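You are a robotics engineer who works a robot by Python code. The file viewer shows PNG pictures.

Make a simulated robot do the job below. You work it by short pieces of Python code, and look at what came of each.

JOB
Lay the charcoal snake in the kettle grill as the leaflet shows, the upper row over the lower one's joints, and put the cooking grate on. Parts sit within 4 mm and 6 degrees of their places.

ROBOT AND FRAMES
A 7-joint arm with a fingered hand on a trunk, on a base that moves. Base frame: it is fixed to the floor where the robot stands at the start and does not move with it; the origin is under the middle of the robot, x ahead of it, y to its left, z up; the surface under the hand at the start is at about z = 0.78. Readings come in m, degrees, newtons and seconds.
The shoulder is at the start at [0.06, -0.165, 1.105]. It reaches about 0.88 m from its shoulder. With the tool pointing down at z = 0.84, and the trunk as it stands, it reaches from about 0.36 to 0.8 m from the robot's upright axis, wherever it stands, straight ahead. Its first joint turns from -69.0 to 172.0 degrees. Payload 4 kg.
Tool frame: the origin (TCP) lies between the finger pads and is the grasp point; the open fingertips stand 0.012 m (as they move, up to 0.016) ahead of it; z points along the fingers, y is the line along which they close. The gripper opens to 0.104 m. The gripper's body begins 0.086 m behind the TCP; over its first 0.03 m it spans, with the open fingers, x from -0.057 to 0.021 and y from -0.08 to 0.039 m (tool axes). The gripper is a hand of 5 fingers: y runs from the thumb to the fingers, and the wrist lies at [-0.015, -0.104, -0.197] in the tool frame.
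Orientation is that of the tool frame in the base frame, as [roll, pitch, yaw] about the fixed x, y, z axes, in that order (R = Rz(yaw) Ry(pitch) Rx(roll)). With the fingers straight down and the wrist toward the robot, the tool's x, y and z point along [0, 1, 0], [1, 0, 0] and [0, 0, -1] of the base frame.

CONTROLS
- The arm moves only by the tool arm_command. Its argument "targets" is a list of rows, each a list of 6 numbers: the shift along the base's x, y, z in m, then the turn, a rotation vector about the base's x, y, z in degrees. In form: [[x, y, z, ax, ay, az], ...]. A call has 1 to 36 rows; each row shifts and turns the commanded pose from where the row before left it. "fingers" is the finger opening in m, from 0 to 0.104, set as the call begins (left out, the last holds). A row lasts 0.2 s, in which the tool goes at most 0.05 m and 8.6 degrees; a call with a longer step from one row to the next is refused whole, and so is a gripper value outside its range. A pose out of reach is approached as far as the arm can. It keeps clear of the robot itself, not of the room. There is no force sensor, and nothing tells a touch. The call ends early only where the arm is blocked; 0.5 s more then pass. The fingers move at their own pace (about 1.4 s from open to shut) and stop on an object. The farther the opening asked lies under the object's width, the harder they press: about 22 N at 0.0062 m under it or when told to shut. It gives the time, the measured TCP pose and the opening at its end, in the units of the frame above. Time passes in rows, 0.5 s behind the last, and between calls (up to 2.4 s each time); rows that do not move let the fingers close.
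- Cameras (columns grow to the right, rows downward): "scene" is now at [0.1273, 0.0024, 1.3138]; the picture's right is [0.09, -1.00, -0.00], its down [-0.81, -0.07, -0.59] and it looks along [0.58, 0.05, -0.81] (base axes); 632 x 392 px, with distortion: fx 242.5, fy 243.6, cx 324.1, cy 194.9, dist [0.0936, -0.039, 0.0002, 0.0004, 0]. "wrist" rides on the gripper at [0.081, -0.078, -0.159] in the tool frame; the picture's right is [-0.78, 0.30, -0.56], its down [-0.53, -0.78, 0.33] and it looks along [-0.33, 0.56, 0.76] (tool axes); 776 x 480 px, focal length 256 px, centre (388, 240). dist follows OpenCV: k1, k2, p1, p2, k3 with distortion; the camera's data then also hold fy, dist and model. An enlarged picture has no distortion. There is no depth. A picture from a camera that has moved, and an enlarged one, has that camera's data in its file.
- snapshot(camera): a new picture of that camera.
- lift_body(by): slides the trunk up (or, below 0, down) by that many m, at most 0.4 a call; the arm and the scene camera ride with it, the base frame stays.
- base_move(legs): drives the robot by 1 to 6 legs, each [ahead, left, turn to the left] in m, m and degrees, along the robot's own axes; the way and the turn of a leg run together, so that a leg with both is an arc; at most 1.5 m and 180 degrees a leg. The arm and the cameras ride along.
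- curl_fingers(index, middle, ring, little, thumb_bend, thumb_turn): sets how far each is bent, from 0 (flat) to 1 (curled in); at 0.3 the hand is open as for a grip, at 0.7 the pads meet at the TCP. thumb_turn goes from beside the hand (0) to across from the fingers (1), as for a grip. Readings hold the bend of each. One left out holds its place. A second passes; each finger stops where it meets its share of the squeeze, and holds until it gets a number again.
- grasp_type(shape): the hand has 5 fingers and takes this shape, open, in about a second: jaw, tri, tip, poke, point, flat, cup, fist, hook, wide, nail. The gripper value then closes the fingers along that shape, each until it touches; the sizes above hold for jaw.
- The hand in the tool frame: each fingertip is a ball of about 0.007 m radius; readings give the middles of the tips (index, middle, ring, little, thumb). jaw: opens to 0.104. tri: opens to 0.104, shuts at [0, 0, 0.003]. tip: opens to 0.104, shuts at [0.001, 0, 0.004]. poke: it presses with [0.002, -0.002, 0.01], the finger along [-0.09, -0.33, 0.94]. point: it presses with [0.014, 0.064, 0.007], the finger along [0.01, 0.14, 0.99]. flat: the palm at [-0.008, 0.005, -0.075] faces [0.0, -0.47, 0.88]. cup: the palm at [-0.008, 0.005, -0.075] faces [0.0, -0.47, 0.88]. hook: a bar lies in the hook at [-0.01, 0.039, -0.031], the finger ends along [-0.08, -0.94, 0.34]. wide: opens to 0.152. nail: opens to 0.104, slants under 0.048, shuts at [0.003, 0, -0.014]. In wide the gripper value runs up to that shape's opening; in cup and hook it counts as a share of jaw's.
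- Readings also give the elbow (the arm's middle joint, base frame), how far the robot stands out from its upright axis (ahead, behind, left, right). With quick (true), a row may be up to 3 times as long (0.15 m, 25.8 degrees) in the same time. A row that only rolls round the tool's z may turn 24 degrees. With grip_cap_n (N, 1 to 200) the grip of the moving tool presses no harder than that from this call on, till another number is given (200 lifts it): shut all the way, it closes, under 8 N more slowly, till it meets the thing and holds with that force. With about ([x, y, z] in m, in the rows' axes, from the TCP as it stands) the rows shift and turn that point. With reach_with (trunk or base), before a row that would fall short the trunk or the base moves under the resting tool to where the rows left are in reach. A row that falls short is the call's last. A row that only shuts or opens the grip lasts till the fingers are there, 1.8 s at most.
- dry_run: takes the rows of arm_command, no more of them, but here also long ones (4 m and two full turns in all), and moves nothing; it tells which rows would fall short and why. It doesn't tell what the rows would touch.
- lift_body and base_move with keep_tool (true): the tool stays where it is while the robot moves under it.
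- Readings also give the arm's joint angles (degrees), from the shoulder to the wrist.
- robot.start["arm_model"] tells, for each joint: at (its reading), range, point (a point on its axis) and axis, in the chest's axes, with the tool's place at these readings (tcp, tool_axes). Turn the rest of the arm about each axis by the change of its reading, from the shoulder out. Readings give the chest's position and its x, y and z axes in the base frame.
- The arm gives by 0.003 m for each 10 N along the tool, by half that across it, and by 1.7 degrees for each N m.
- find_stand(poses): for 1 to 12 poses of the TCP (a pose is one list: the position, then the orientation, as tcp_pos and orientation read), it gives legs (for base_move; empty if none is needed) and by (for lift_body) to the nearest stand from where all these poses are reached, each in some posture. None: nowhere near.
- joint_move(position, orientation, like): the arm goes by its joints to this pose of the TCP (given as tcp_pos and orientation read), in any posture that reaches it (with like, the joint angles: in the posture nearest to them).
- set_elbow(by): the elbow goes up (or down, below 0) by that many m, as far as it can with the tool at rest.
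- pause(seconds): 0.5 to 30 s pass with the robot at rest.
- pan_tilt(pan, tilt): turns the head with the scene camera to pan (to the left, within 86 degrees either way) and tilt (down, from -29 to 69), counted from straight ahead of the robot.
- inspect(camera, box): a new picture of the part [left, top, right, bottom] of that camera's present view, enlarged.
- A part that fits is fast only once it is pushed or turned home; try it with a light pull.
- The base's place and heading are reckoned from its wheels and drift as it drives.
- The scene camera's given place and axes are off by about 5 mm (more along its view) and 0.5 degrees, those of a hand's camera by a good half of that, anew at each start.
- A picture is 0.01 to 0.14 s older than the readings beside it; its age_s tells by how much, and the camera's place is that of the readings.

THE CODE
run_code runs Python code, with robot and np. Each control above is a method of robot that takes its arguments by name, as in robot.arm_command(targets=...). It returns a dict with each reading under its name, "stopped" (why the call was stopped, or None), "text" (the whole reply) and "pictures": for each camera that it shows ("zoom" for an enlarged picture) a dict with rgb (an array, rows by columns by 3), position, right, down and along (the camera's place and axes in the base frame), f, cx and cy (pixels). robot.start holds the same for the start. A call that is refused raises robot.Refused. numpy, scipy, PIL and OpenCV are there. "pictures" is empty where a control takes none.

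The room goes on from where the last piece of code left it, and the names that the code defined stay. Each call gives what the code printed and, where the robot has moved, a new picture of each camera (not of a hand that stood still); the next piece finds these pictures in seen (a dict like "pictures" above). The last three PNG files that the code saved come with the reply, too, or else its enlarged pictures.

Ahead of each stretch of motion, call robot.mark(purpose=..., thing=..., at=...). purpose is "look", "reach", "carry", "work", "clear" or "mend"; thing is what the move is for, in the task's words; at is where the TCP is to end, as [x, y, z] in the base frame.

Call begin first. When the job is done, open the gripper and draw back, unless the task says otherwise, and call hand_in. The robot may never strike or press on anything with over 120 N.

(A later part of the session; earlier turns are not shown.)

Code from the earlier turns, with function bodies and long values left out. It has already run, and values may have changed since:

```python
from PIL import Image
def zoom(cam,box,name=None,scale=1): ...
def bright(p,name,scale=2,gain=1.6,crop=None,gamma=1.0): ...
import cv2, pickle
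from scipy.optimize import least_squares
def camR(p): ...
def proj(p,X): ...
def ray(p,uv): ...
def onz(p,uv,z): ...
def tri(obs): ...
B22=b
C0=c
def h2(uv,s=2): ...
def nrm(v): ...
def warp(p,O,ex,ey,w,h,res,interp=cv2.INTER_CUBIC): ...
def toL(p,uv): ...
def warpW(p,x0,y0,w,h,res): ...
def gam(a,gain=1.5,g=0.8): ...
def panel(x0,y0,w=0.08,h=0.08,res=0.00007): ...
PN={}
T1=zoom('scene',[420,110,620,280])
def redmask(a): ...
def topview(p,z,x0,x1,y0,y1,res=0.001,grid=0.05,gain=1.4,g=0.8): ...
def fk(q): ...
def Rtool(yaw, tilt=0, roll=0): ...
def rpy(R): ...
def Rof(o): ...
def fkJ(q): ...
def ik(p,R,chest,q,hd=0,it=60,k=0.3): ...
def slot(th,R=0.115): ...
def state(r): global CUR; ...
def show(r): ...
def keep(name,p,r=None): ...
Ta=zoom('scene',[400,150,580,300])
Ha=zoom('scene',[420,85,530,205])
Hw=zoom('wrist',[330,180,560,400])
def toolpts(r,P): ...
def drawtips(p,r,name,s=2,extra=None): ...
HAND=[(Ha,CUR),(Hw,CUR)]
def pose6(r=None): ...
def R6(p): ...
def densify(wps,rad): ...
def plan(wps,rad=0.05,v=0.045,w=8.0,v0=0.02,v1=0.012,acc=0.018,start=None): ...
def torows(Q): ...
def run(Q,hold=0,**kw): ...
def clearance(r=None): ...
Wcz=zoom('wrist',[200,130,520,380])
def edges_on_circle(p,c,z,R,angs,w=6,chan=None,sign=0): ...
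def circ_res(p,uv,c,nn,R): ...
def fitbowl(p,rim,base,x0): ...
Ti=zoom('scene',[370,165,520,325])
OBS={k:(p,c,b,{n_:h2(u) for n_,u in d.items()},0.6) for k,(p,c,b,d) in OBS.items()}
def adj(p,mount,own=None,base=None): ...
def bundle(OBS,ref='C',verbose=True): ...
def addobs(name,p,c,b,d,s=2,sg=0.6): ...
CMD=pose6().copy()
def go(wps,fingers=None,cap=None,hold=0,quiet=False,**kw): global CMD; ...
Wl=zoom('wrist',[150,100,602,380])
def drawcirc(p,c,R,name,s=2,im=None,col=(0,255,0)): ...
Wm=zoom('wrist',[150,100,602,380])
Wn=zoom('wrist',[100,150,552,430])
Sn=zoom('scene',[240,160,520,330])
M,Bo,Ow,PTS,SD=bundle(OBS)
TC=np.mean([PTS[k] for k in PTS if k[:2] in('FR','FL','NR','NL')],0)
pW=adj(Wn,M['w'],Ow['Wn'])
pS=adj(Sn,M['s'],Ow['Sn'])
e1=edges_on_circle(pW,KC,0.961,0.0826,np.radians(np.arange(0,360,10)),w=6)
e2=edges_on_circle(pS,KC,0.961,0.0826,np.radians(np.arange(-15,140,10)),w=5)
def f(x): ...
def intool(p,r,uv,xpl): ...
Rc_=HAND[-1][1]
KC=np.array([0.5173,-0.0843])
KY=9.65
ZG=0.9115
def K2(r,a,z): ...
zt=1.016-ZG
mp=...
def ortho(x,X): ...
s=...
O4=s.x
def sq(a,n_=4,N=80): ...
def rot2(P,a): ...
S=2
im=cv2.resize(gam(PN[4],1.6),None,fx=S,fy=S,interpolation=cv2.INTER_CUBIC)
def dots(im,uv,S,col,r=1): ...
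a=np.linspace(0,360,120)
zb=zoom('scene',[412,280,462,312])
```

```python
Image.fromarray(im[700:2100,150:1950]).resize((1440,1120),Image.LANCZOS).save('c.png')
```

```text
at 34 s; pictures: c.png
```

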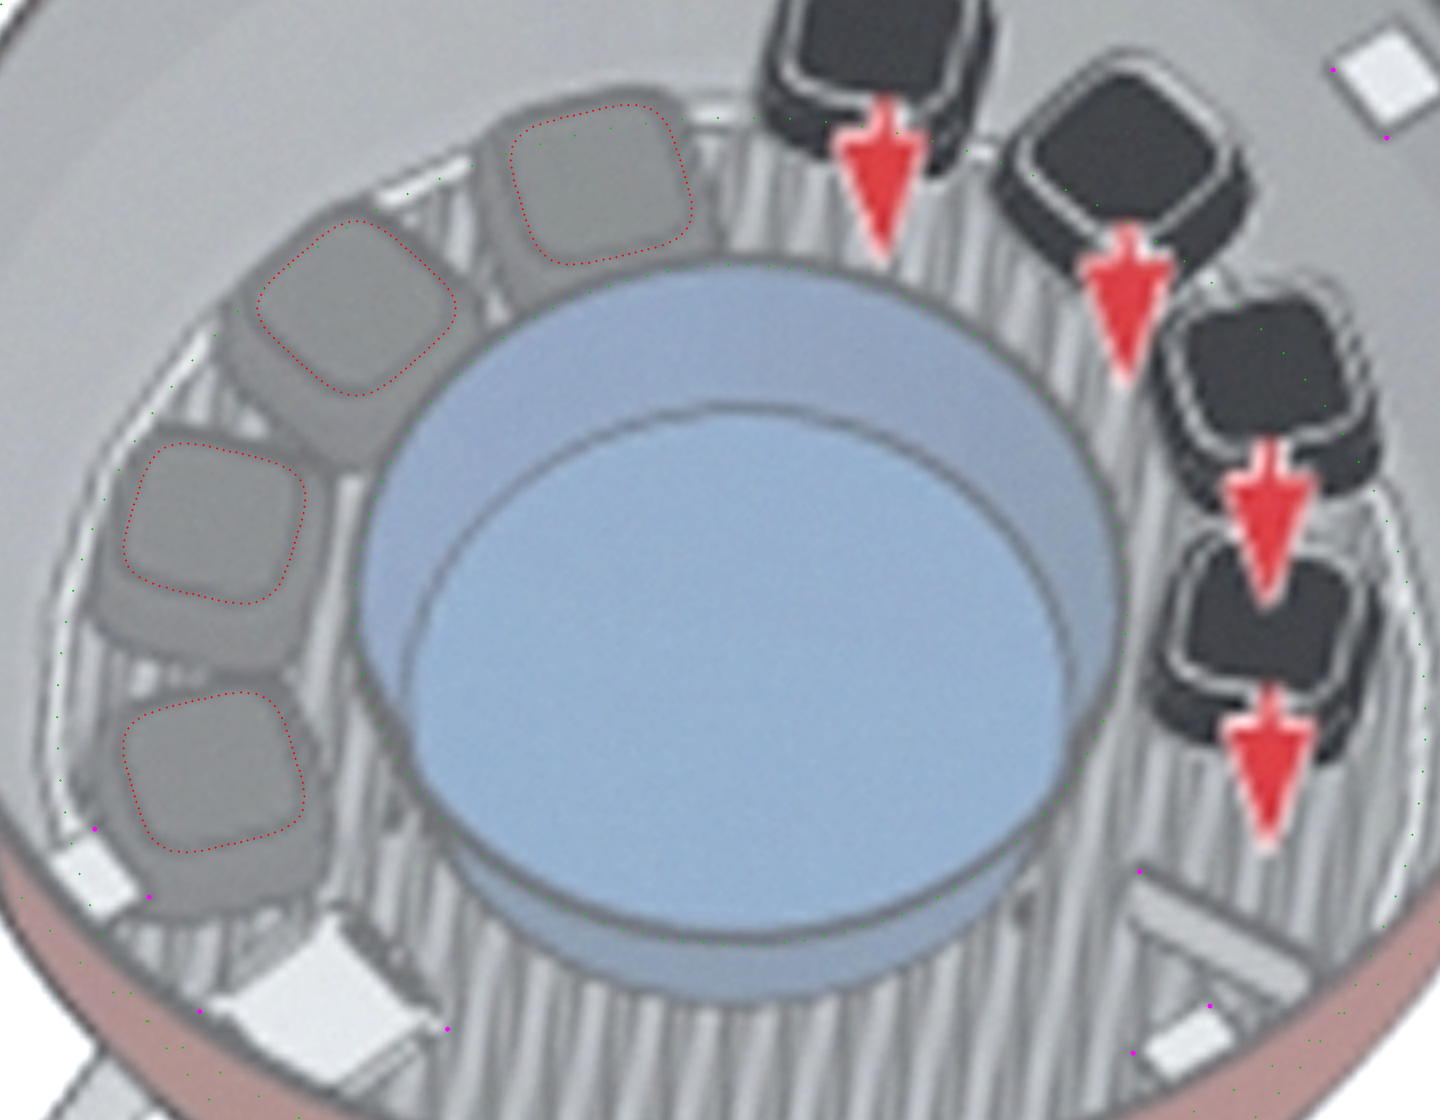

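```python
from scipy.spatial import ConvexHull
RS=0.1163
SH=dict(a=0.024,n=4.0,top=0.74,h=0.031,pw=2.0)
def briq(sh=None,N=64,L=9):
    sh=sh or SH; base=sq(1.0,sh['n'],N); out=[]
    for t in np.linspace(-1,1,L): out.append(np.c_[base*sh['a']*(1-(1-sh['top'])*abs(t)**sh['pw']),np.full(N,t*sh['h']/2)])
    return np.concatenate(out)
def place(B,x,y,z,yaw): return np.c_[rot2(B[:,:2],yaw)+[x,y],B[:,2]+z]
def contour(uv,K=60):
    h=ConvexHull(uv); V=uv[h.vertices]; V=np.r_[V,V[:1]]; s_=np.r_[0,np.cumsum(np.linalg.norm(np.diff(V,axis=0),axis=1))]
    t=np.linspace(0,s_[-1],K,endpoint=False); g=lambda t:np.c_[np.interp(t%s_[-1],s_,V[:,0]),np.interp(t%s_[-1],s_,V[:,1])]
    C=g(t); T=g(t+s_[-1]/120)-g(t-s_[-1]/120); T/=np.linalg.norm(T,axis=1)[:,None]; Nn=np.c_[T[:,1],-T[:,0]]
    if ((C-C.mean(0))*Nn).sum()<0: Nn=-Nn
    return C,Nn
def gray(p):
    if '_g' not in p: p['_g']=np.log(p['rgb'].astype(np.float32).mean(2)+8)
    return p['_g']
def find_edges(p,X,wmm,K=60,thr=0.06,pol=1):
    uv=proj(p,X); C,Nn=contour(uv,K); d=(X.mean(0)-p['position'])@camR(p)[2]; ppm=p['f']/d/1000
    t=np.linspace(-wmm,wmm,41)*ppm; S_=C[:,None]+t[None,:,None]*Nn[:,None]; G=gray(p); st=max(0.8,0.35*ppm)
    def sm(P_): 
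        T=np.c_[-Nn[:,1],Nn[:,0]][:,None]*st
        return sum(cv2.remap(G,(P_+k*T)[...,0].astype(np.float32),(P_+k*T)[...,1].astype(np.float32),cv2.INTER_LINEAR) for k in (-1,0,1))/3
    g=sm(S_+st*Nn[:,None])-sm(S_-st*Nn[:,None]); g=g*pol if pol else np.abs(g)
    i=np.argmax(g*np.exp(-0.5*(np.linspace(-1,1,41)/1.2)**2),1); ok=(g[np.arange(K),i]>thr)&(i>0)&(i<40)
    ii=np.clip(i,1,39); a_,b_,c_=[g[np.arange(K),ii+k] for k in (-1,0,1)]; sub=np.clip(0.5*(a_-c_)/(a_-2*b_+c_-1e-9),-.5,.5)
    E=C+(t[ii]+sub*(t[1]-t[0]))[:,None]*Nn; Hh,Ww=G.shape; ok&=(E[:,0]>3)&(E[:,0]<Ww-3)&(E[:,1]>3)&(E[:,1]<Hh-3)
    if '_mask' in p: ok&=~p['_mask'][np.clip(E[:,1].astype(int),0,Hh-1),np.clip(E[:,0].astype(int),0,Ww-1)]
    return E[ok],Nn[ok],ppm
def sres(p,X,ed):
    E,Nn,ppm=ed; return ((E*Nn).sum(1)-(Nn@proj(p,X).T).max(1))/ppm
pTi=adj(Ti,M['s'],Ow['Ki']); pSn=adj(Sn,M['s'],Ow['Sn']); pTa=adj(Ta,M['s'],Ow['Ka'],Bo['A']); pT1=adj(T1,M['s'],Ow['K1'],Bo['A']); pC0=adj(C0,M['w'],Ow['W0'],Bo['A']); pzb=adj(zb,M['s'],Ow['Sn'])
ctr=[(480,287),(577,266),(696,264),(528,381),(631,357),(785,397),(707,436),(422,428),(583,485),(461,532),(850,519),(758,574),(628,594),(533,650)]
ZT=0.781
XY=onz(pTi,[h2(c) for c in ctr],ZT+0.0155)[:,:2]
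def fitone(views,x0,z,B=None,ws=(4,2,1.2),freez=False,thr=0.06,pol=1):
    B=briq() if B is None else B; x=np.r_[x0[:3],z]
    for w in ws:
        eds=[find_edges(p,place(B,x[0],x[1],x[3],x[2]),w,thr=thr,pol=pol) for p in views]
        f=lambda x:np.concatenate([sres(p,place(B,x[0],x[1],x[3],x[2]),e) for p,e in zip(views,eds)]+[[(x[3]-z)*(30 if freez else 1e5)]])
        s=least_squares(f,x,x_scale=[.001,.001,2,.001],loss='cauchy',f_scale=0.2*w); x=s.x
    return x,(np.abs(s.fun)<0.5).sum(),len(s.fun)
TB=[]
for xy in XY:
    best=max((fitone([pTi,pTa],[*xy,y],ZT+0.0155) for y in (0,30,60)),key=lambda t:t[1]); TB.append(best[0]); print(best)
TB=np.array(TB)
def overlay(p,Xs,name,s=2,gain=1.3,g=0.8,col=(0,255,0),im=None):
    if im is None: im=cv2.resize(gam(p['rgb'],gain,g),None,fx=s,fy=s,interpolation=cv2.INTER_CUBIC)
    for X in Xs: dots(im,contour(proj(p,X),48)[0],s,col)
    if name: Image.fromarray(im).save(name)
    return im
overlay(pTi,[place(briq(),b[0],b[1],b[3],b[2]) for b in TB],'a.png'); overlay(pC0,[place(briq(),b[0],b[1],b[3],b[2]) for b in TB],'b.png');
```

```text
(array([ 0.6488, -0.4002, 17.5821,  0.7965]), np.int64(98), 103)
(array([ 0.6612, -0.4752,  3.6197,  0.7965]), np.int64(114), 121)
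(array([ 0.6575, -0.5622, 45.0196,  0.7965]), np.int64(95), 107)
(array([ 0.5737, -0.4127, 95.633 ,  0.7965]), np.int64(102), 119)
(array([ 0.5863, -0.4876, 16.3105,  0.7965]), np.int64(107), 121)
(array([ 0.5504, -0.5797, 80.006 ,  0.7965]), np.int64(88), 113)
(array([ 0.5267, -0.5166, 23.5631,  0.7965]), np.int64(79), 106)
(array([ 0.5452, -0.3327, 70.0856,  0.7965]), np.int64(48), 62)
(array([ 0.4991, -0.4255, 18.3371,  0.7965]), np.int64(86), 120)
(array([  0.4738,  -0.3405, -16.999 ,   0.7965]), np.int64(81), 101)
(array([ 0.4662, -0.5842, 70.1029,  0.7965]), np.int64(94), 116)
(array([ 0.4366, -0.5131, 15.7348,  0.7965]), np.int64(82), 117)
(array([ 0.4299, -0.4295, 65.3677,  0.7965]), np.int64(80), 120)
(array([ 0.4016, -0.3629,  6.9641,  0.7965]), np.int64(75), 91)
at 34 s; pictures: a.png, b.png
```

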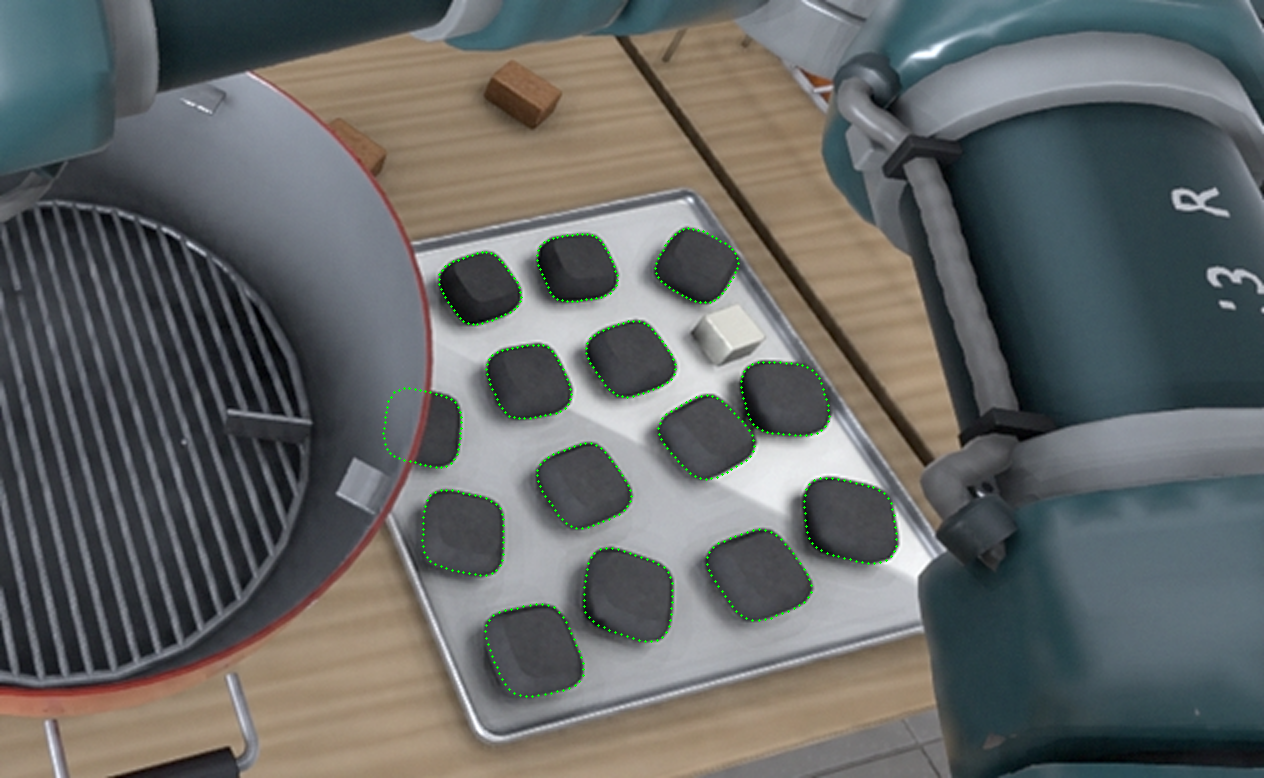

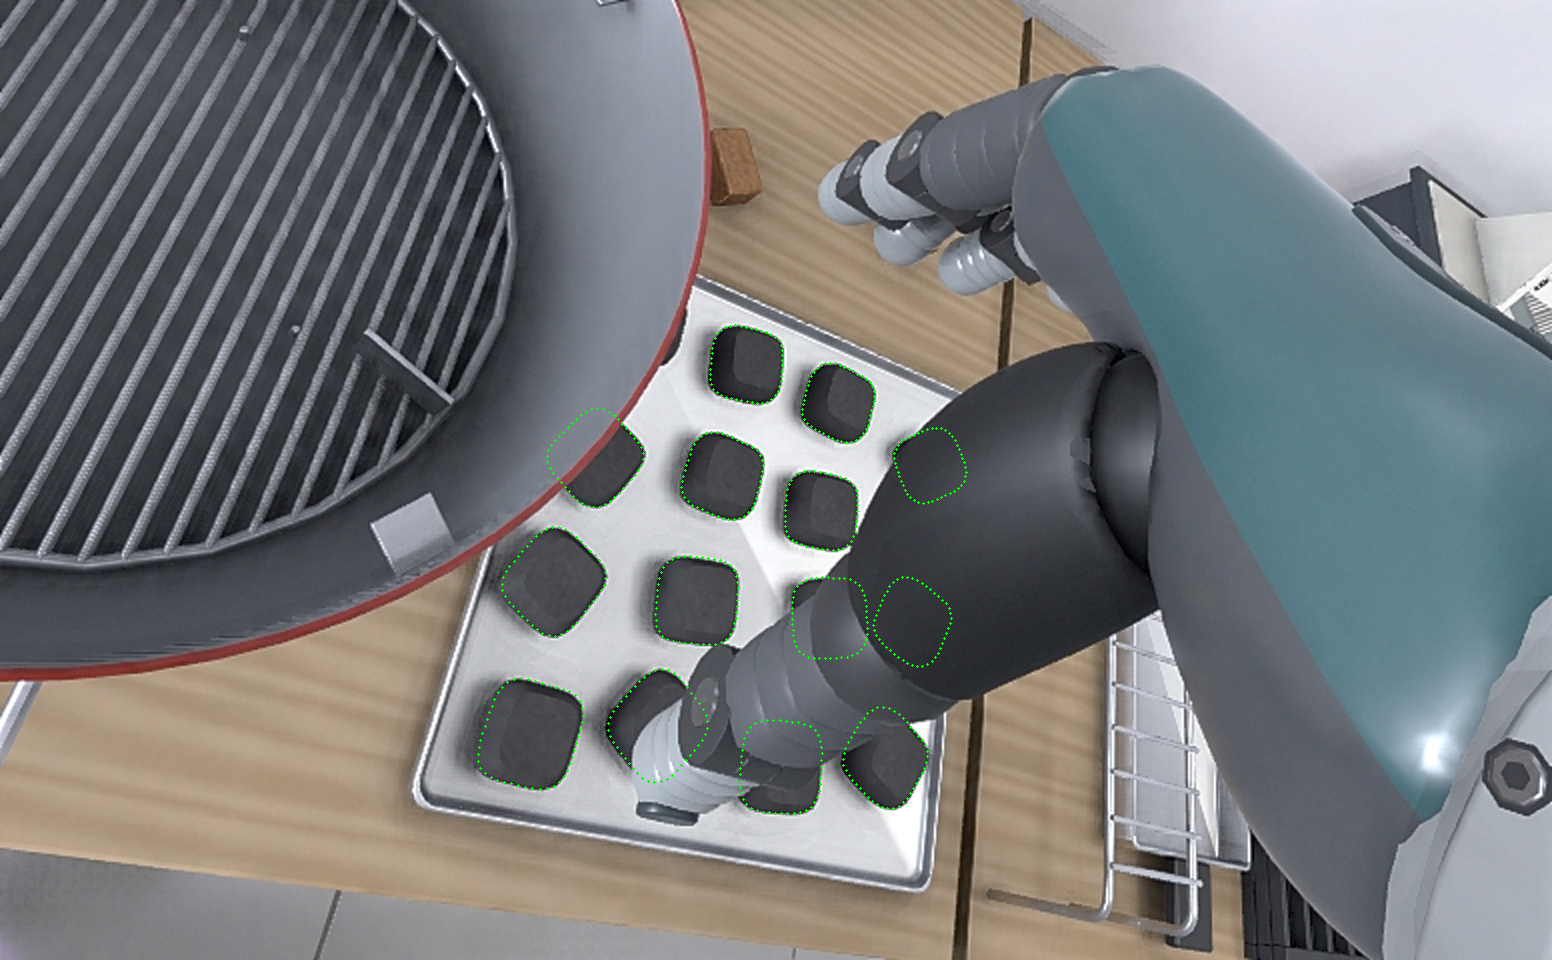

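```python
def gray(p):
    if '_g' not in p: p['_g']=np.sqrt(p['rgb'].astype(np.float32).mean(2))/5
    return p['_g']
pB22=adj(B22,M['s'],None,Bo['A'])
z1=adj(zoom('scene',[400,255,480,312]),M['s'],Ow['Sn']); z2=adj(zoom('scene',[440,225,510,290]),M['s'],Ow['Sn'])
VW=[pTi,pTa,pT1,pB22,pC0,z1,z2,pzb]
for p in VW: p.pop('_g',None)
use={0:[0,1,3,4,5,6,8,10,11,12,13,2],1:[1,3,4,6,8,10,11,12,13],2:[1,2,3,4,8,11,12,13],3:[0,1,3,4,2][1:],4:[0,1,3,4,8,13],5:[8,9,11,12,13],6:[4,5,6,10],7:[13,12]}
keys=['a','n','top','h','pw']; x=np.r_[[SH[k] for k in keys],ZT+0.0155,np.zeros(2*len(VW)),TB[:,:3].ravel()]
def un(x):
    sh=dict(zip(keys,x[:5])); return sh,x[5],x[6:6+2*len(VW)].reshape(-1,2),x[6+2*len(VW):].reshape(-1,3)
for w in (2,1.2):
    sh,z,off,P_=un(x); B=briq(sh); eds={(v,i):find_edges(VW[v],place(B,P_[i,0],P_[i,1],z,P_[i,2])+[*off[v],0],w,thr=0.1) for v in use for i in use[v]}
    def f(x):
        sh,z,off,P_=un(x); B=briq(sh)
        return np.concatenate([sres(VW[v],place(B,P_[i,0],P_[i,1],z,P_[i,2])+[*off[v],0],e) for (v,i),e in eds.items()]+[off.ravel()*400,(P_-TB[:,:3]).ravel()*0.01])
    s=least_squares(f,x,x_scale=np.r_[.001,.5,.05,.001,.3,.001,[.001]*(2*len(VW)),[.001,.001,2]*14],loss='cauchy',f_scale=0.25,max_nfev=15); x=s.x
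    print(un(x)[:3],np.median(np.abs(s.fun)))
SH,ZB,off,P_=un(x); TB[:,:3]=P_; TB[:,3]=ZB
B=briq(); overlay(pzb,[place(B,b[0],b[1],b[3],b[2])+[*off[7],0] for b in TB[12:]],None)
im=overlay(pzb,[place(B,b[0],b[1],b[3],b[2])+[*off[7],0] for b in TB[12:]],None,gain=1.5,g=0.7)
for b in TB[12:]: dots(im,proj(pzb,(place(B,b[0],b[1],b[3],b[2])+[*off[7],0])[-64:]),2,(255,0,0))
Image.fromarray(im).save('a.png')
overlay(pB22,[place(B,b[0],b[1],b[3],b[2])+[*off[3],0] for b in TB],'b.png');
```

```text
({'a': np.float64(0.023559485224411373), 'n': np.float64(4.209281225166438), 'top': np.float64(0.7888260597676235), 'h': np.float64(0.02844310291012002), 'pw': np.float64(3.3985522338598253)}, np.float64(0.7958219578656414), array([[ 0.0005,  0.0001],
       [ 0.0003, -0.0001],
       [ 0.0004, -0.0002],
       [ 0.0014,  0.0004],
       [-0.0002,  0.0003],
       [-0.0007, -0.    ],
       [-0.0009, -0.0001],
       [-0.0008, -0.0002]])) 0.15756789555621648
({'a': np.float64(0.023538158157467393), 'n': np.float64(4.236388244236304), 'top': np.float64(0.7964493938382273), 'h': np.float64(0.028106270195040896), 'pw': np.float64(3.638677735743524)}, np.float64(0.7958838864786555), array([[ 0.0005,  0.0001],
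       [ 0.0003, -0.0002],
       [ 0.0004, -0.0002],
       [ 0.0016,  0.0004],
       [-0.0002,  0.0003],
       [-0.0008,  0.    ],
       [-0.001 , -0.0001],
       [-0.0009, -0.0002]])) 0.1308083727237612
at 34 s; pictures: a.png, b.png
```

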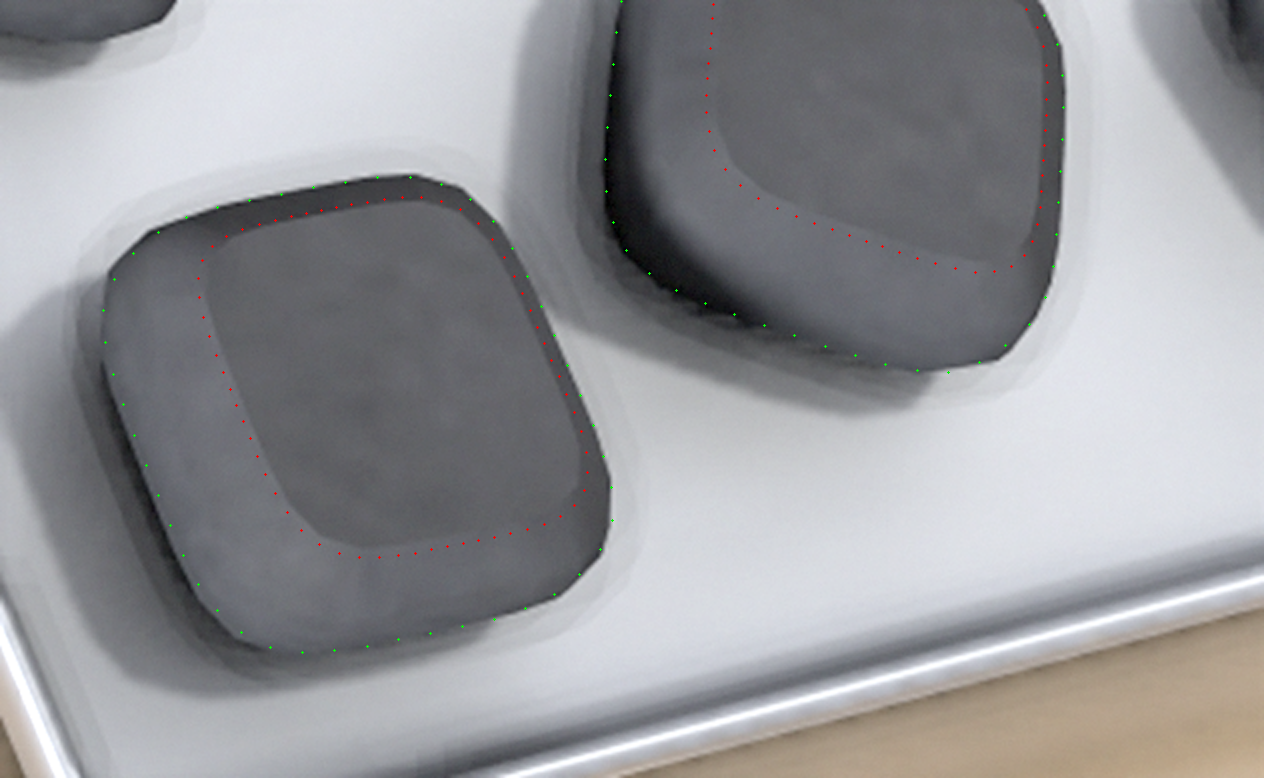

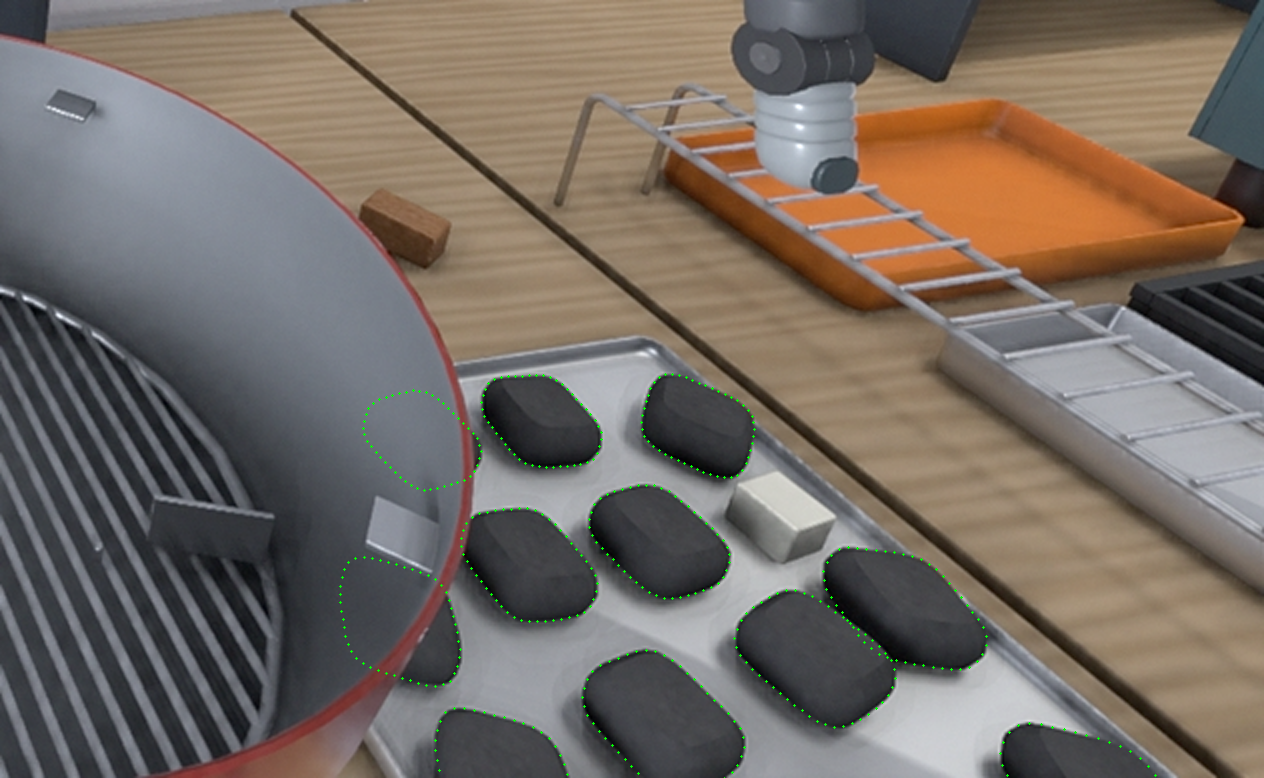

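```python
SH=dict(a=0.0237,n=4.2,top=0.755,h=0.030,pw=3.3); BQ=briq(); ZB=0.796
robot.mark(purpose='reach',thing='briquette',at=[0.47,-0.13,1.11])
r=state(robot.grasp_type(shape='tri')); show(r); print(r['fingertips'])
Wt=zoom('wrist',[320,170,520,400]); drawtips(Wt,CUR,'a.png'); print(pose6()-CMD)
```

```text
{'stopped': None, 'clock': 35.0, 'tcp_pos': [0.4707, -0.1318, 1.1148], 'orientation': [179.8, -0.1, 80.1], 'finger_gap': 0.0965, 'bend': [0.31, 0.31, 0.93, 0.93, 0.34, 0.98], 'joint angles': [107.3, 40.3, -107.3, 142.7, -121.5, 90.2, -66.2], 'elbow': [0.3947, -0.4323, 1.3899], 'robot x, y, heading': [0.0756, -0.0652, -0.5], 'chest position': [0.0778, -0.0652, 1.3139]}
[[0.0086, 0.0584, 0.0024], [-0.0095, 0.0578, 0.004], [-0.0252, -0.0078, -0.052], [-0.0359, -0.0093, -0.0574], [-0.0002, -0.0593, 0.0017]]
[ 0.0007 -0.0018  0.0048  0.0997  0.2     0.1   ]
at 35 s; pictures: scene, wrist, a.png
```

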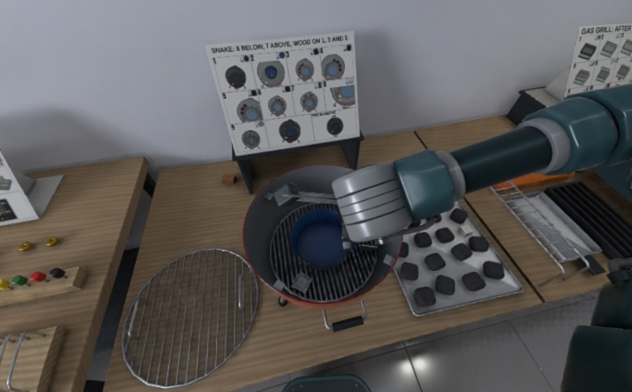

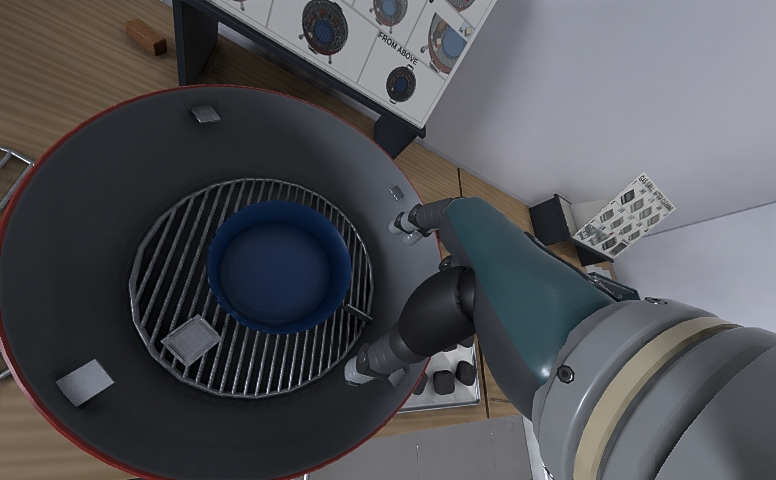

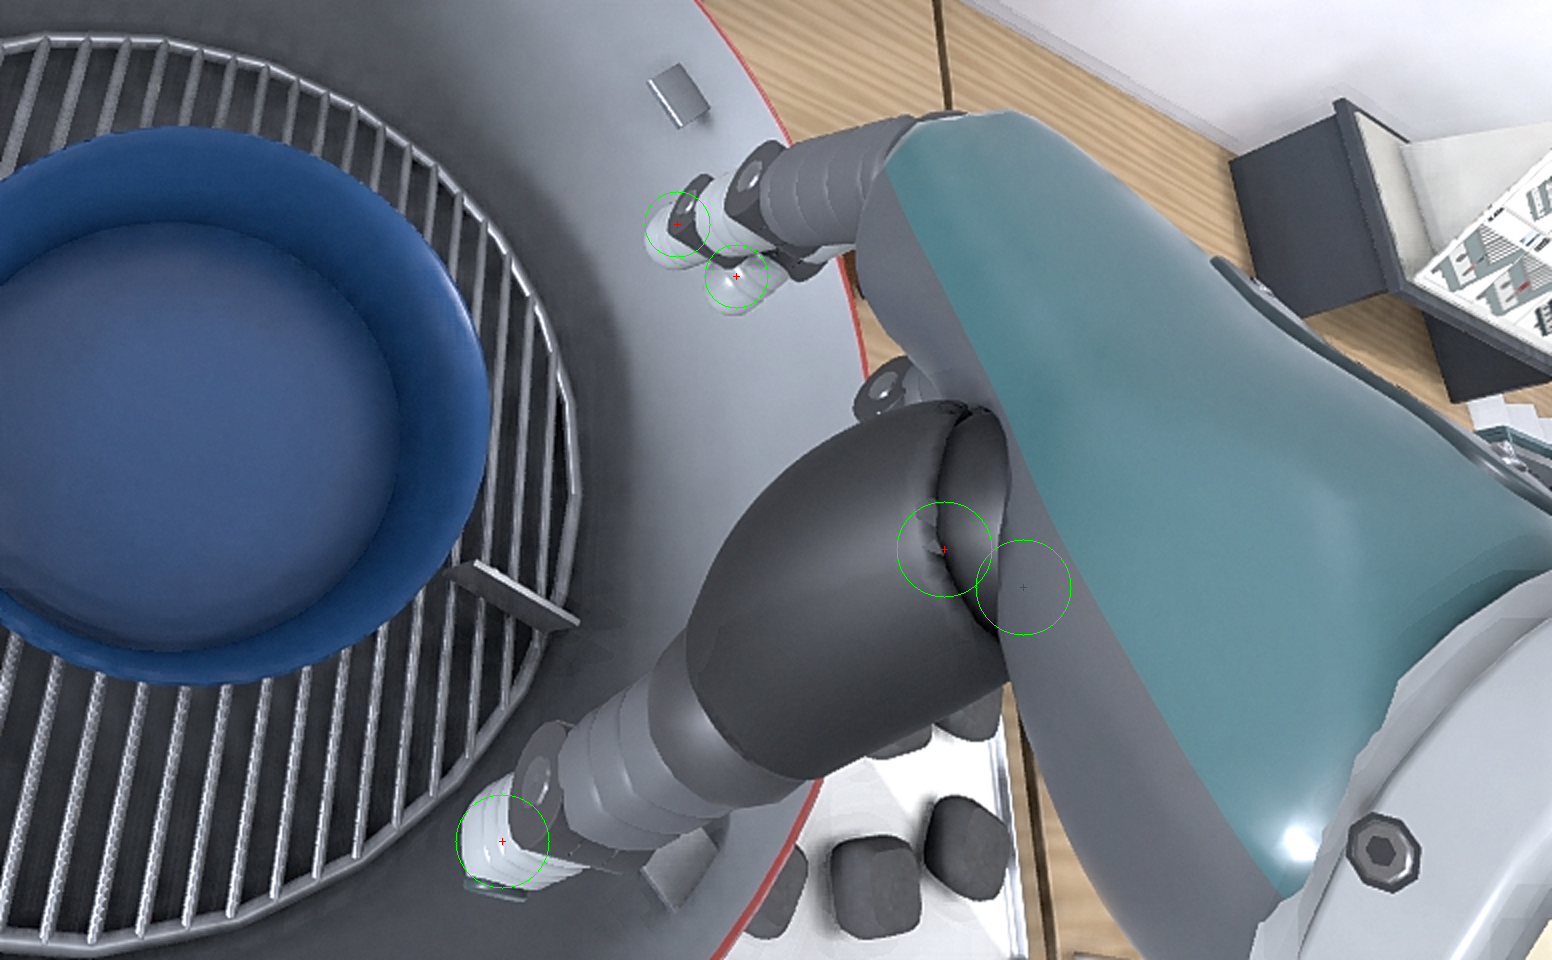

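```python
redch=lambda a:(a[...,0]-a[...,1])
e1=edges_on_circle(pSn,KC,1.036,0.19,np.radians(np.arange(15,100,8)),w=8,chan=redch); pWt=adj(robot.snapshot(camera='wrist')['pictures']['wrist'],M['w']); e2=edges_on_circle(pWt,KC,1.036,0.19,np.radians(np.arange(-30,110,8)),w=8,chan=redch)
def f(x):
    X=np.r_[onz(pSn,e1,x[0]),onz(pWt,e2,x[0])]; return np.hypot(X[:,0]-KC[0],X[:,1]-KC[1])-x[1]
s=least_squares(f,[1.036,0.19],x_scale=0.001,loss='cauchy',f_scale=0.001); print('rim z,r',s.x,np.round(s.fun*1000,1))
def seg(a,b,ra,rb,n=5): return [np.r_[np.array(a)+(np.array(b)-np.array(a))*t,ra+(rb-ra)*t] for t in np.linspace(0,1,n)]
def handS(g):
    yt=g/2+0.0075; u=(yt-0.032)/0.027; S=[]
    for x in (0.0085,-0.0095):
        tip=(x,yt,0.004); dip=(x,0.035+0.0145*u,-0.0115-0.004*u); pip=(x,0.041+0.0025*u,-0.034); mcp=(x,0.024,-0.078)
        S+=seg(tip,dip,.0075,.0085)+seg(dip,pip,.0085,.0095)+seg(pip,mcp,.0095,.014)
    tip=(0,-yt,0.0035); ip=(0,-0.0405-0.0115*u,-0.019); mcp=(0,-0.041,-0.048)
    S+=seg(tip,ip,.0078,.0105,8)+seg(ip,mcp,.0105,.013)+seg(mcp,(0,-0.026,-0.078),.015,.02,3)
    S+=seg((-0.027,0.017,-0.037),(-0.026,-0.002,-0.042),.01,.009,3)+seg((-0.041,0.016,-0.048),(-0.038,-0.002,-0.052),.01,.009,3)+seg((-0.027,0.017,-0.037),(-0.027,0.024,-0.078),.01,.014,4)+seg((-0.041,0.016,-0.048),(-0.044,0.018,-0.082),.01,.014,4)
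    for x in (-0.035,-0.002): S+=seg((x,0.012,-0.088),(x,-0.045,-0.122),.022,.024,4)
    S+=seg((-0.015,-0.056,-0.133),(-0.015,-0.075,-0.158),.04,.045,2)+[np.r_[-0.015,-0.104,-0.197,0.062]]
    S+=[np.r_[0.087,-0.088,-0.172,0.031]]+seg((0.07,-0.088,-0.172),(0.02,-0.088,-0.172),.014,.014,3)
    return np.array(S)
PROF=np.array([(0,0.825),(0.07,0.835),(0.12,0.865),(0.151,0.905),(0.172,0.96),(0.185,1.0),(0.189,1.037)]); PROF=np.concatenate([np.linspace(a,b,12) for a,b in zip(PROF[:-1],PROF[1:])])
def kpts():
    P=[]
    for a in (45,135,-45,-135):
        P+=[np.r_[rot2(np.array([r,t]),a+KY)+KC,1.015] for r in (0.161,0.17,0.18) for t in (-0.01,0,0.01)]
    for a in (0,180):
        P+=[np.r_[rot2(np.array([r,t]),a+KY)+KC,0.96] for r in (0.19,0.21,0.235) for t in np.linspace(-0.045,0.045,7)]
    for a in (120,-120,0):
        P+=[np.r_[rot2(np.array([r,0]),a+KY)+KC,z] for r,z in np.linspace((0.12,0.87),(0.17,0.78),8)]
    return np.array(P)
KP=kpts()
def d_kettle(X):
    rz=np.c_[np.hypot(X[:,0]-KC[0],X[:,1]-KC[1]),X[:,2]]
    return np.minimum(np.linalg.norm(rz[:,None]-PROF[None],axis=2).min(1),np.linalg.norm(X[:,None]-KP[None],axis=2).min(1)-0.002)
def d_bowl(X):
    rz=np.c_[np.hypot(X[:,0]-0.518,X[:,1]+0.083),X[:,2]]; Pb=np.linspace((0.071,ZG),(0.083,ZG+0.05),25)
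    return np.linalg.norm(rz[:,None]-Pb[None],axis=2).min(1)
BD=briq(N=96,L=15)
def d_briq(X,b): return np.linalg.norm(X[:,None]-place(BD,b[0],b[1],b[3],b[2])[None],axis=2).min(1)
def worldS(p6,g):
    S=handS(g); return p6[:3]+S[:,:3]@R6(p6).T,S[:,3]
def armS(pts): 
    S=np.array(seg(pts[5],pts[3],.048,.055,9)+seg(pts[3],pts[1],.062,.06,7)); return S[:,:3],S[:,3]
cube_xy=onz(pTi,h2((730,325)),ZB+0.007)[0]; print('cube',cube_xy)
TB=np.r_[TB[:14],[[0.63,-0.325,10,ZB]]]; TB[:,3]=ZB
TRAYC=np.array([onz(pTi,h2(c),0.787)[0][:2] for c in [(485,738),(692,192),(415,246),(915,630)]]); print(TRAYC)
DEL=0.0055; GZ=0.0085  # thumb offset outward ; briquette centre below the TCP
def pick6(b,hd,dl=DEL,gz=GZ): return np.r_[b[:2]+rot2(np.array([0,dl]),hd),b[3]+gz,hd,0,0]
LEFT=list(range(15))
def evalpick(i,hd,left,g=0.062,ch=None,doik=True):
    p=pick6(TB[i],hd); X,r=worldS(p,g)
    dn=min([(d_briq(X,TB[j])-r).min() for j in left if j!=i and np.linalg.norm(TB[j,:2]-TB[i,:2])<0.11]+[0.05])
    dc=(np.linalg.norm(X-[*cube_xy[:2],0.795],axis=1)-r-0.021).min()
    dk=min((d_kettle(X+[0,0,h])-r).min() for h in (0,0.03,0.06,0.1,0.15,0.2))
    return min(dn,dc),dk
ch=np.array(CUR['chest position']); qh,_,_=ik([0.5,-0.4,1.0],Rtool(0),ch,np.array(CUR['joint angles']))
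REACH={}
for i in range(15):
    out=[]
    for k in range(-3,2):
        hd=TB[i,2]%90+90*k
        if hd<-215 or hd>110: continue
        q=qh; p=pick6(TB[i],hd)
        for t in np.linspace(0,1,5)[1:]: q,e,pts=ik(p[:3],Rtool(hd*t),ch,q,it=22)
        dn,dk=evalpick(i,hd,LEFT); X,r=armS(pts); da=(d_kettle(X)-r).min(); REACH[i,round(hd)]=e
        out.append('%4d: n%3d k%3d a%3d %s'%(hd,dn*1000,dk*1000,da*1000,'ok ' if e<1e-3 else 'X%02d'%min(99,e*1000)))
    print('%2d'%i,np.round(TB[i,:2],3),' | '.join(out))
```

```text
rim z,r [1.0357 0.1855] [ 1.1  0.8  0.2  0.4  0.3 -0.4 -0.1 -0.4 -0.4  8.2  4.6  1.4  0.3  0.5  0.2 -0.  -0.1 -0.9 -1.  -1.3 -1.7 -1.8 -1.1 -0.7  7.3  2.4  7.4  4.1  2.4]
cube [ 0.604  -0.5622  0.803 ]
[[ 0.3579 -0.3241]
 [ 0.7284 -0.5911]
 [ 0.6932 -0.367 ]
 [ 0.4008 -0.5984]]
 0 [ 0.649 -0.401] -164: n  6 k 99 a 22 X41 |  -74: n  5 k-12 a  4 ok  |   15: n  4 k 32 a121 ok  |  105: n  4 k101 a 96 X99
 1 [ 0.661 -0.476] -176: n  4 k171 a 94 X93 |  -86: n  6 k 64 a 67 ok  |    3: n  6 k 88 a170 ok  |   93: n  4 k174 a141 X99
 2 [ 0.658 -0.563] -133: n  7 k194 a105 X56 |  -43: n 13 k157 a172 ok  |   46: n  5 k259 a166 X99
 3 [ 0.574 -0.413] -173: n  4 k 91 a 71 ok  |  -83: n  5 k-21 a -4 ok  |    6: n  5 k 30 a119 ok  |   96: n  5 k 92 a110 X99
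 4 [ 0.586 -0.488] -166: n -5 k155 a 93 X15 |  -76: n  4 k 56 a 72 ok  |   13: n -2 k116 a202 ok  |  103: n  6 k169 a137 X99
 5 [ 0.55 -0.58] -189: n  6 k252 a126 X48 |  -99: n  8 k143 a156 ok  |   -9: n-10 k171 a256 ok  |   80: n -3 k254 a185 X99
 6 [ 0.527 -0.517] -157: n -5 k147 a140 ok  |  -67: n -6 k 91 a107 ok  |   22: n -4 k175 a251 ok 
 7 [ 0.545 -0.333] -199: n -2 k  4 a 57 ok  | -109: n 13 k-42 a-36 ok  |  -19: n  9 k-17 a  0 X45 |   70: n 26 k  8 a104 X58
 8 [ 0.499 -0.425] -163: n -1 k 61 a 78 ok  |  -73: n 13 k  0 a 16 ok  |   16: n -2 k 86 a162 ok  |  106: n 14 k102 a178 X99
 9 [ 0.474 -0.341] -196: n  3 k 17 a 49 ok  | -106: n 17 k-43 a-45 ok  |  -16: n -3 k-28 a 41 X99 |   73: n 23 k 18 a104 X99
10 [ 0.466 -0.585] -198: n 17 k258 a195 ok  | -108: n 20 k148 a164 ok  |  -18: n 11 k179 a265 ok  |   71: n  7 k260 a264 X17
11 [ 0.436 -0.513] -165: n 15 k143 a159 ok  |  -75: n  4 k 99 a115 ok  |   14: n 18 k187 a262 ok  |  104: n  5 k198 a268 X99
12 [ 0.429 -0.43 ] -204: n 10 k112 a145 ok  | -114: n 12 k  1 a 18 ok  |  -24: n -1 k 39 a128 X54 |   65: n  5 k114 a201 X99
13 [ 0.401 -0.362] -173: n  3 k  5 a 22 ok  |  -83: n -3 k-28 a-10 ok  |    6: n  2 k 71 a136 ok  |   96: n  6 k 64 a186 X99
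14 [ 0.63  -0.325] -170: n 12 k 21 a  2 X20 |  -80: n  7 k-41 a-36 ok  |   10: n 10 k-19 a 34 ok  |  100: n  7 k 23 a 91 X99
at 37 s; pictures: none, as the robot has not moved
```

```python
PROF=np.array([(0,0.825),(0.07,0.835),(0.12,0.865),(0.151,0.905),(0.171,0.96),(0.183,1.0),(0.187,1.036)]); PROF=np.concatenate([np.linspace(a,b,12) for a,b in zip(PROF[:-1],PROF[1:])])
def check(Q,g,held=None,step=1,bowl=True):
    ch=np.array(CUR['chest position']); q=np.array(CUR['joint angles']); hd=CUR['robot x, y, heading'][2]; out=[]
    for p in Q[::step]:
        q,e,pts=ik(p[:3],R6(p),ch,q,hd=hd,it=14,k=0.05); X,r=worldS(p,g); Xa,ra=armS(pts)
        dh=1 if held is None else d_kettle(p[:3]+held@R6(p).T).min()
        out.append([e,(d_kettle(X)-r).min(),(d_kettle(Xa)-ra).min(),dh,(d_bowl(X)-r).min()])
    out=np.array(out); d=robot.dry_run(targets=torows(Q)[:36])['text'].split('\n')[0]
    print('rows',len(Q)-1,'ik %.0f hand %.0f arm %.0f held %.0f bowl %.0f'%tuple(1000*np.r_[out[:,0].max(),out[:,1:].min(0)]),'|',d[:300],'| q',np.round(q))
    return d.startswith('every') and out[:,1:4].min()>0.004
def gochk(wps,g,fingers=None,held=None,cap=None,**kw):
    Q=plan(wps,start=CMD,**kw)
    if not check(Q,g,held): raise RuntimeError('check failed')
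    return go(wps,fingers=fingers,cap=cap,**kw)
def wpic(box=(300,200,470,380)): return adj(zoom('wrist',list(box)),M['w'])
CMD=CMD+[0.0007,-0.001,0.003,0,0,0]
i=11; hd=TB[i,2]%90; p=pick6(TB[i],hd); print(p)
robot.mark(purpose='reach',thing='briquette 1 of the lower row',at=list(map(float,p[:3])))
r=gochk([[0.45,-0.40,1.11,5,0,0],p+[0,0,0.13,0,0,0],p+[0,0,0.04,0,0,0]],0.062,fingers=0.062,rad=[0.1,0.06],v1=0.02)
Wp=wpic((200,200,520,440)); im=overlay(Wp,[place(BQ,b[0],b[1],b[3],b[2]) for b in TB],'a.png'); print(CUR['fingertips'],CUR['chest position'])
```

```text
[ 0.4348 -0.5077  0.8045 14.3376  0.      0.    ]
rows 15 ik 160 hand 64 arm 226 held 1000 bowl 140 | would fall short: row 2, 3, 4, 5, 6, 7, 8, 9 (row 2: joint 4 at its end (1 is at the shoulder); short by 0.036 m and 2.0 degrees; another posture of the arm reaches the last pose; with reach_with the robot looks for a place from which the rows are in reach) | q [  91.   89. -146.   98. -114.   -0. -167.]
Traceback (most recent call last):
  File "code43", line 19, in <module>
    r=gochk([[0.45,-0.40,1.11,5,0,0],p+[0,0,0.13,0,0,0],p+[0,0,0.04,0,0,0]],0.062,fingers=0.062,rad=[0.1,0.06],v1=0.02)
  File "code43", line 13, in gochk
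    if not check(Q,g,held): raise RuntimeError('check failed')
                            ^^^^^^^^^^^^^^^^^^^^^^^^^^^^^^^^^^
RuntimeError: check failed
at 38 s; pictures: scene, wrist
```

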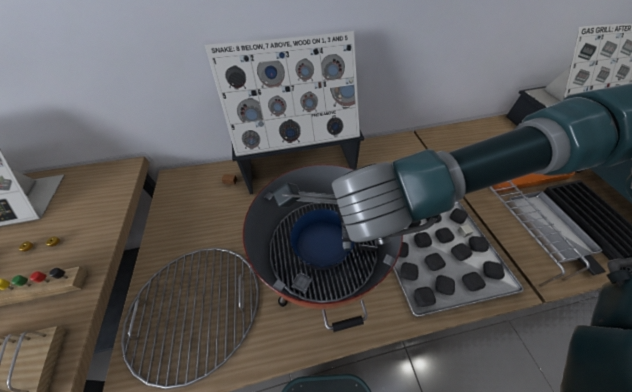

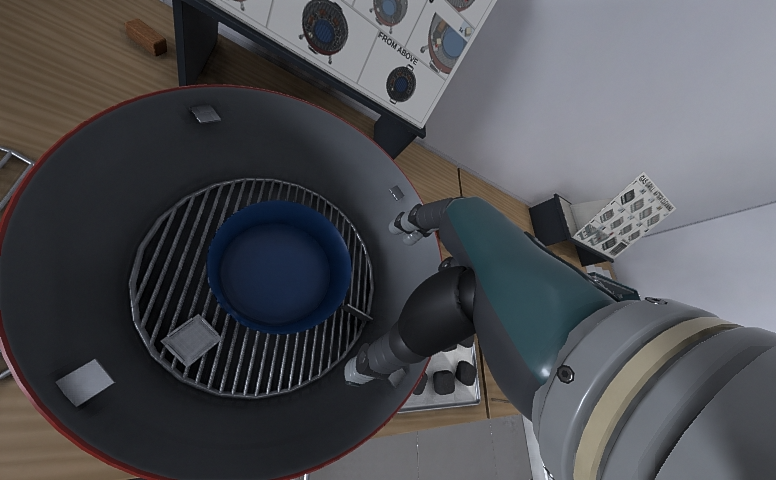

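```python
def slot6(k,row=0,dl=DEL,gz=GZ,R=None):
    th=KY+115-30*(k-1)-15*row; R=R or (0.116 if row==0 else 0.1157)
    b=np.r_[KC+R*np.array([np.cos(np.radians(th)),np.sin(np.radians(th))]),th,ZG+0.015+0.030*row]
    return b,pick6(b,th-90,dl,gz)
ZH=1.085
def transit(a,b,zh=ZH):
    # waypoints from pose a (low) to pose b (low), bowed away from the shoulder
    ya=a[3]; yb=b[3]; W=[np.r_[a[:2],zh+0.005,ya+(yb-ya)*(0.3 if a[2]<0.87 else 0.08),a[4:]*0.5],np.r_[b[:2],zh+0.005,ya+(yb-ya)*(0.7 if b[2]<0.87 else 0.92),b[4:]*0.5]]
    return W
def drytest(wps,rad=0.06):
    Q=plan(wps,start=CMD,rad=rad); st=int(np.ceil((len(Q)-1)/35)); Q=np.r_[Q[:-1:st],Q[-1:]]
    return robot.dry_run(targets=torows(Q))['text'].split('\n')[0][:260]
b1,p1=slot6(1)
for i,hd in ((11,14),(11,-75),(10,-18),(2,-43),(1,3),(0,15)):
    hd=TB[i,2]+90*round((hd-TB[i,2])/90); p=pick6(TB[i],hd)
    mid=np.r_[0.56,-0.25,1.10,(CMD[3]+hd)/2,0,0]; mid2=np.r_[0.57,-0.25,1.09,(p1[3]+hd)/2-10,0,0]
    W=[mid,np.r_[p[:2],1.02,hd,0,0],p,np.r_[p[:2],1.04,hd,0,0],mid2,np.r_[p1[:2],1.09,p1[3]-10,0,0],p1]
    print(i,round(hd),drytest(W,rad=[0.08,0.08,0.001,0.08,0.08,0.05]))
```

```text
11 14 would fall short: row 5, 16, 17, 18, 19 (row 5: joint 7 at its end (1 is at the shoulder); short by 0.029 m and 1.0 degrees; another posture of the arm reaches the last pose; with reach_with the robot looks for a place from which the rows are in reach)
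11 -76 every row is in reach
10 -18 would fall short: row 17, 18, 19, 20 (row 17: joint 1, 2 at its end (1 is at the shoulder); short by 0.038 m and 3.0 degrees; another posture of the arm reaches the last pose; with reach_with the robot looks for a place from which the rows are in reach)
2 -43 every row is in reach
1 4 every row is in reach
0 16 every row is in reach
at 40 s; pictures: scene, wrist
```

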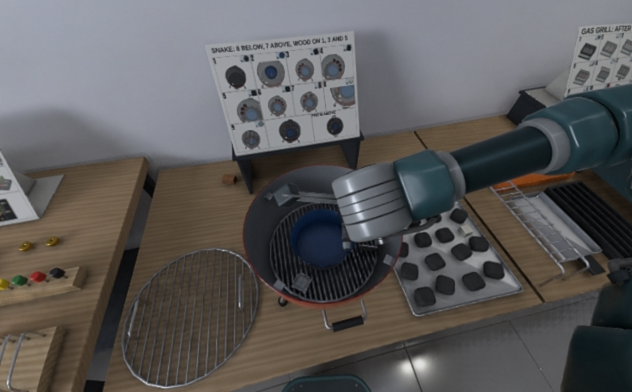

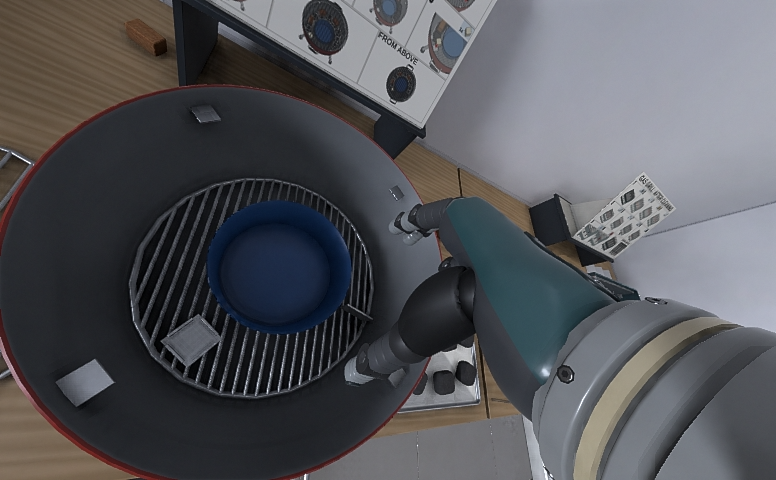

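```python
def near(i,hd): return TB[i,2]+90*round((hd-TB[i,2])/90)
i=1; hd=near(i,4); p=pick6(TB[i],hd); print(p)
robot.mark(purpose='reach',thing='briquette 1 of the lower row',at=list(map(float,p[:3])))
r=gochk([[0.58,-0.30,1.11,-3,0,0],np.r_[p[:2],1.0,hd,0,0],p+[0,0,0.04,0,0,0]],0.06,fingers=0.06,rad=[0.1,0.1],v1=0.02)
Wp=wpic((200,200,520,440)); im=overlay(Wp,[place(BQ,b[0],b[1],b[3],b[2]) for b in TB],'a.png'); print(CUR['fingertips'],CUR['chest position'])
```

```text
[ 0.6609 -0.4701  0.8045  3.6585  0.      0.    ]
rows 15 ik 0 hand 55 arm 174 held 1000 bowl 140 | every row is in reach | q [  70.   59. -111.   68.  -98.   14. -163.]
at [ 0.659  -0.4687  0.844   3.8003  0.2    -0.1   ] err mm [-1.9  1.4 -0.5] [ 0.1  0.2 -0.1] gap 0.0594 q [77.2, 59.3, -121.0, 71.9, -105.1, 12.0, -151.9] elb [0.3132, -0.5142, 1.2539] t 44.6
[[0.0076, 0.038, 0.0047], [-0.0086, 0.0376, 0.0043], [-0.0252, -0.0069, -0.0553], [-0.0367, -0.0078, -0.0626], [-0.0003, -0.038, 0.0031]] [0.0776, -0.067, 1.3057]
at 45 s; pictures: scene, wrist, a.png
```

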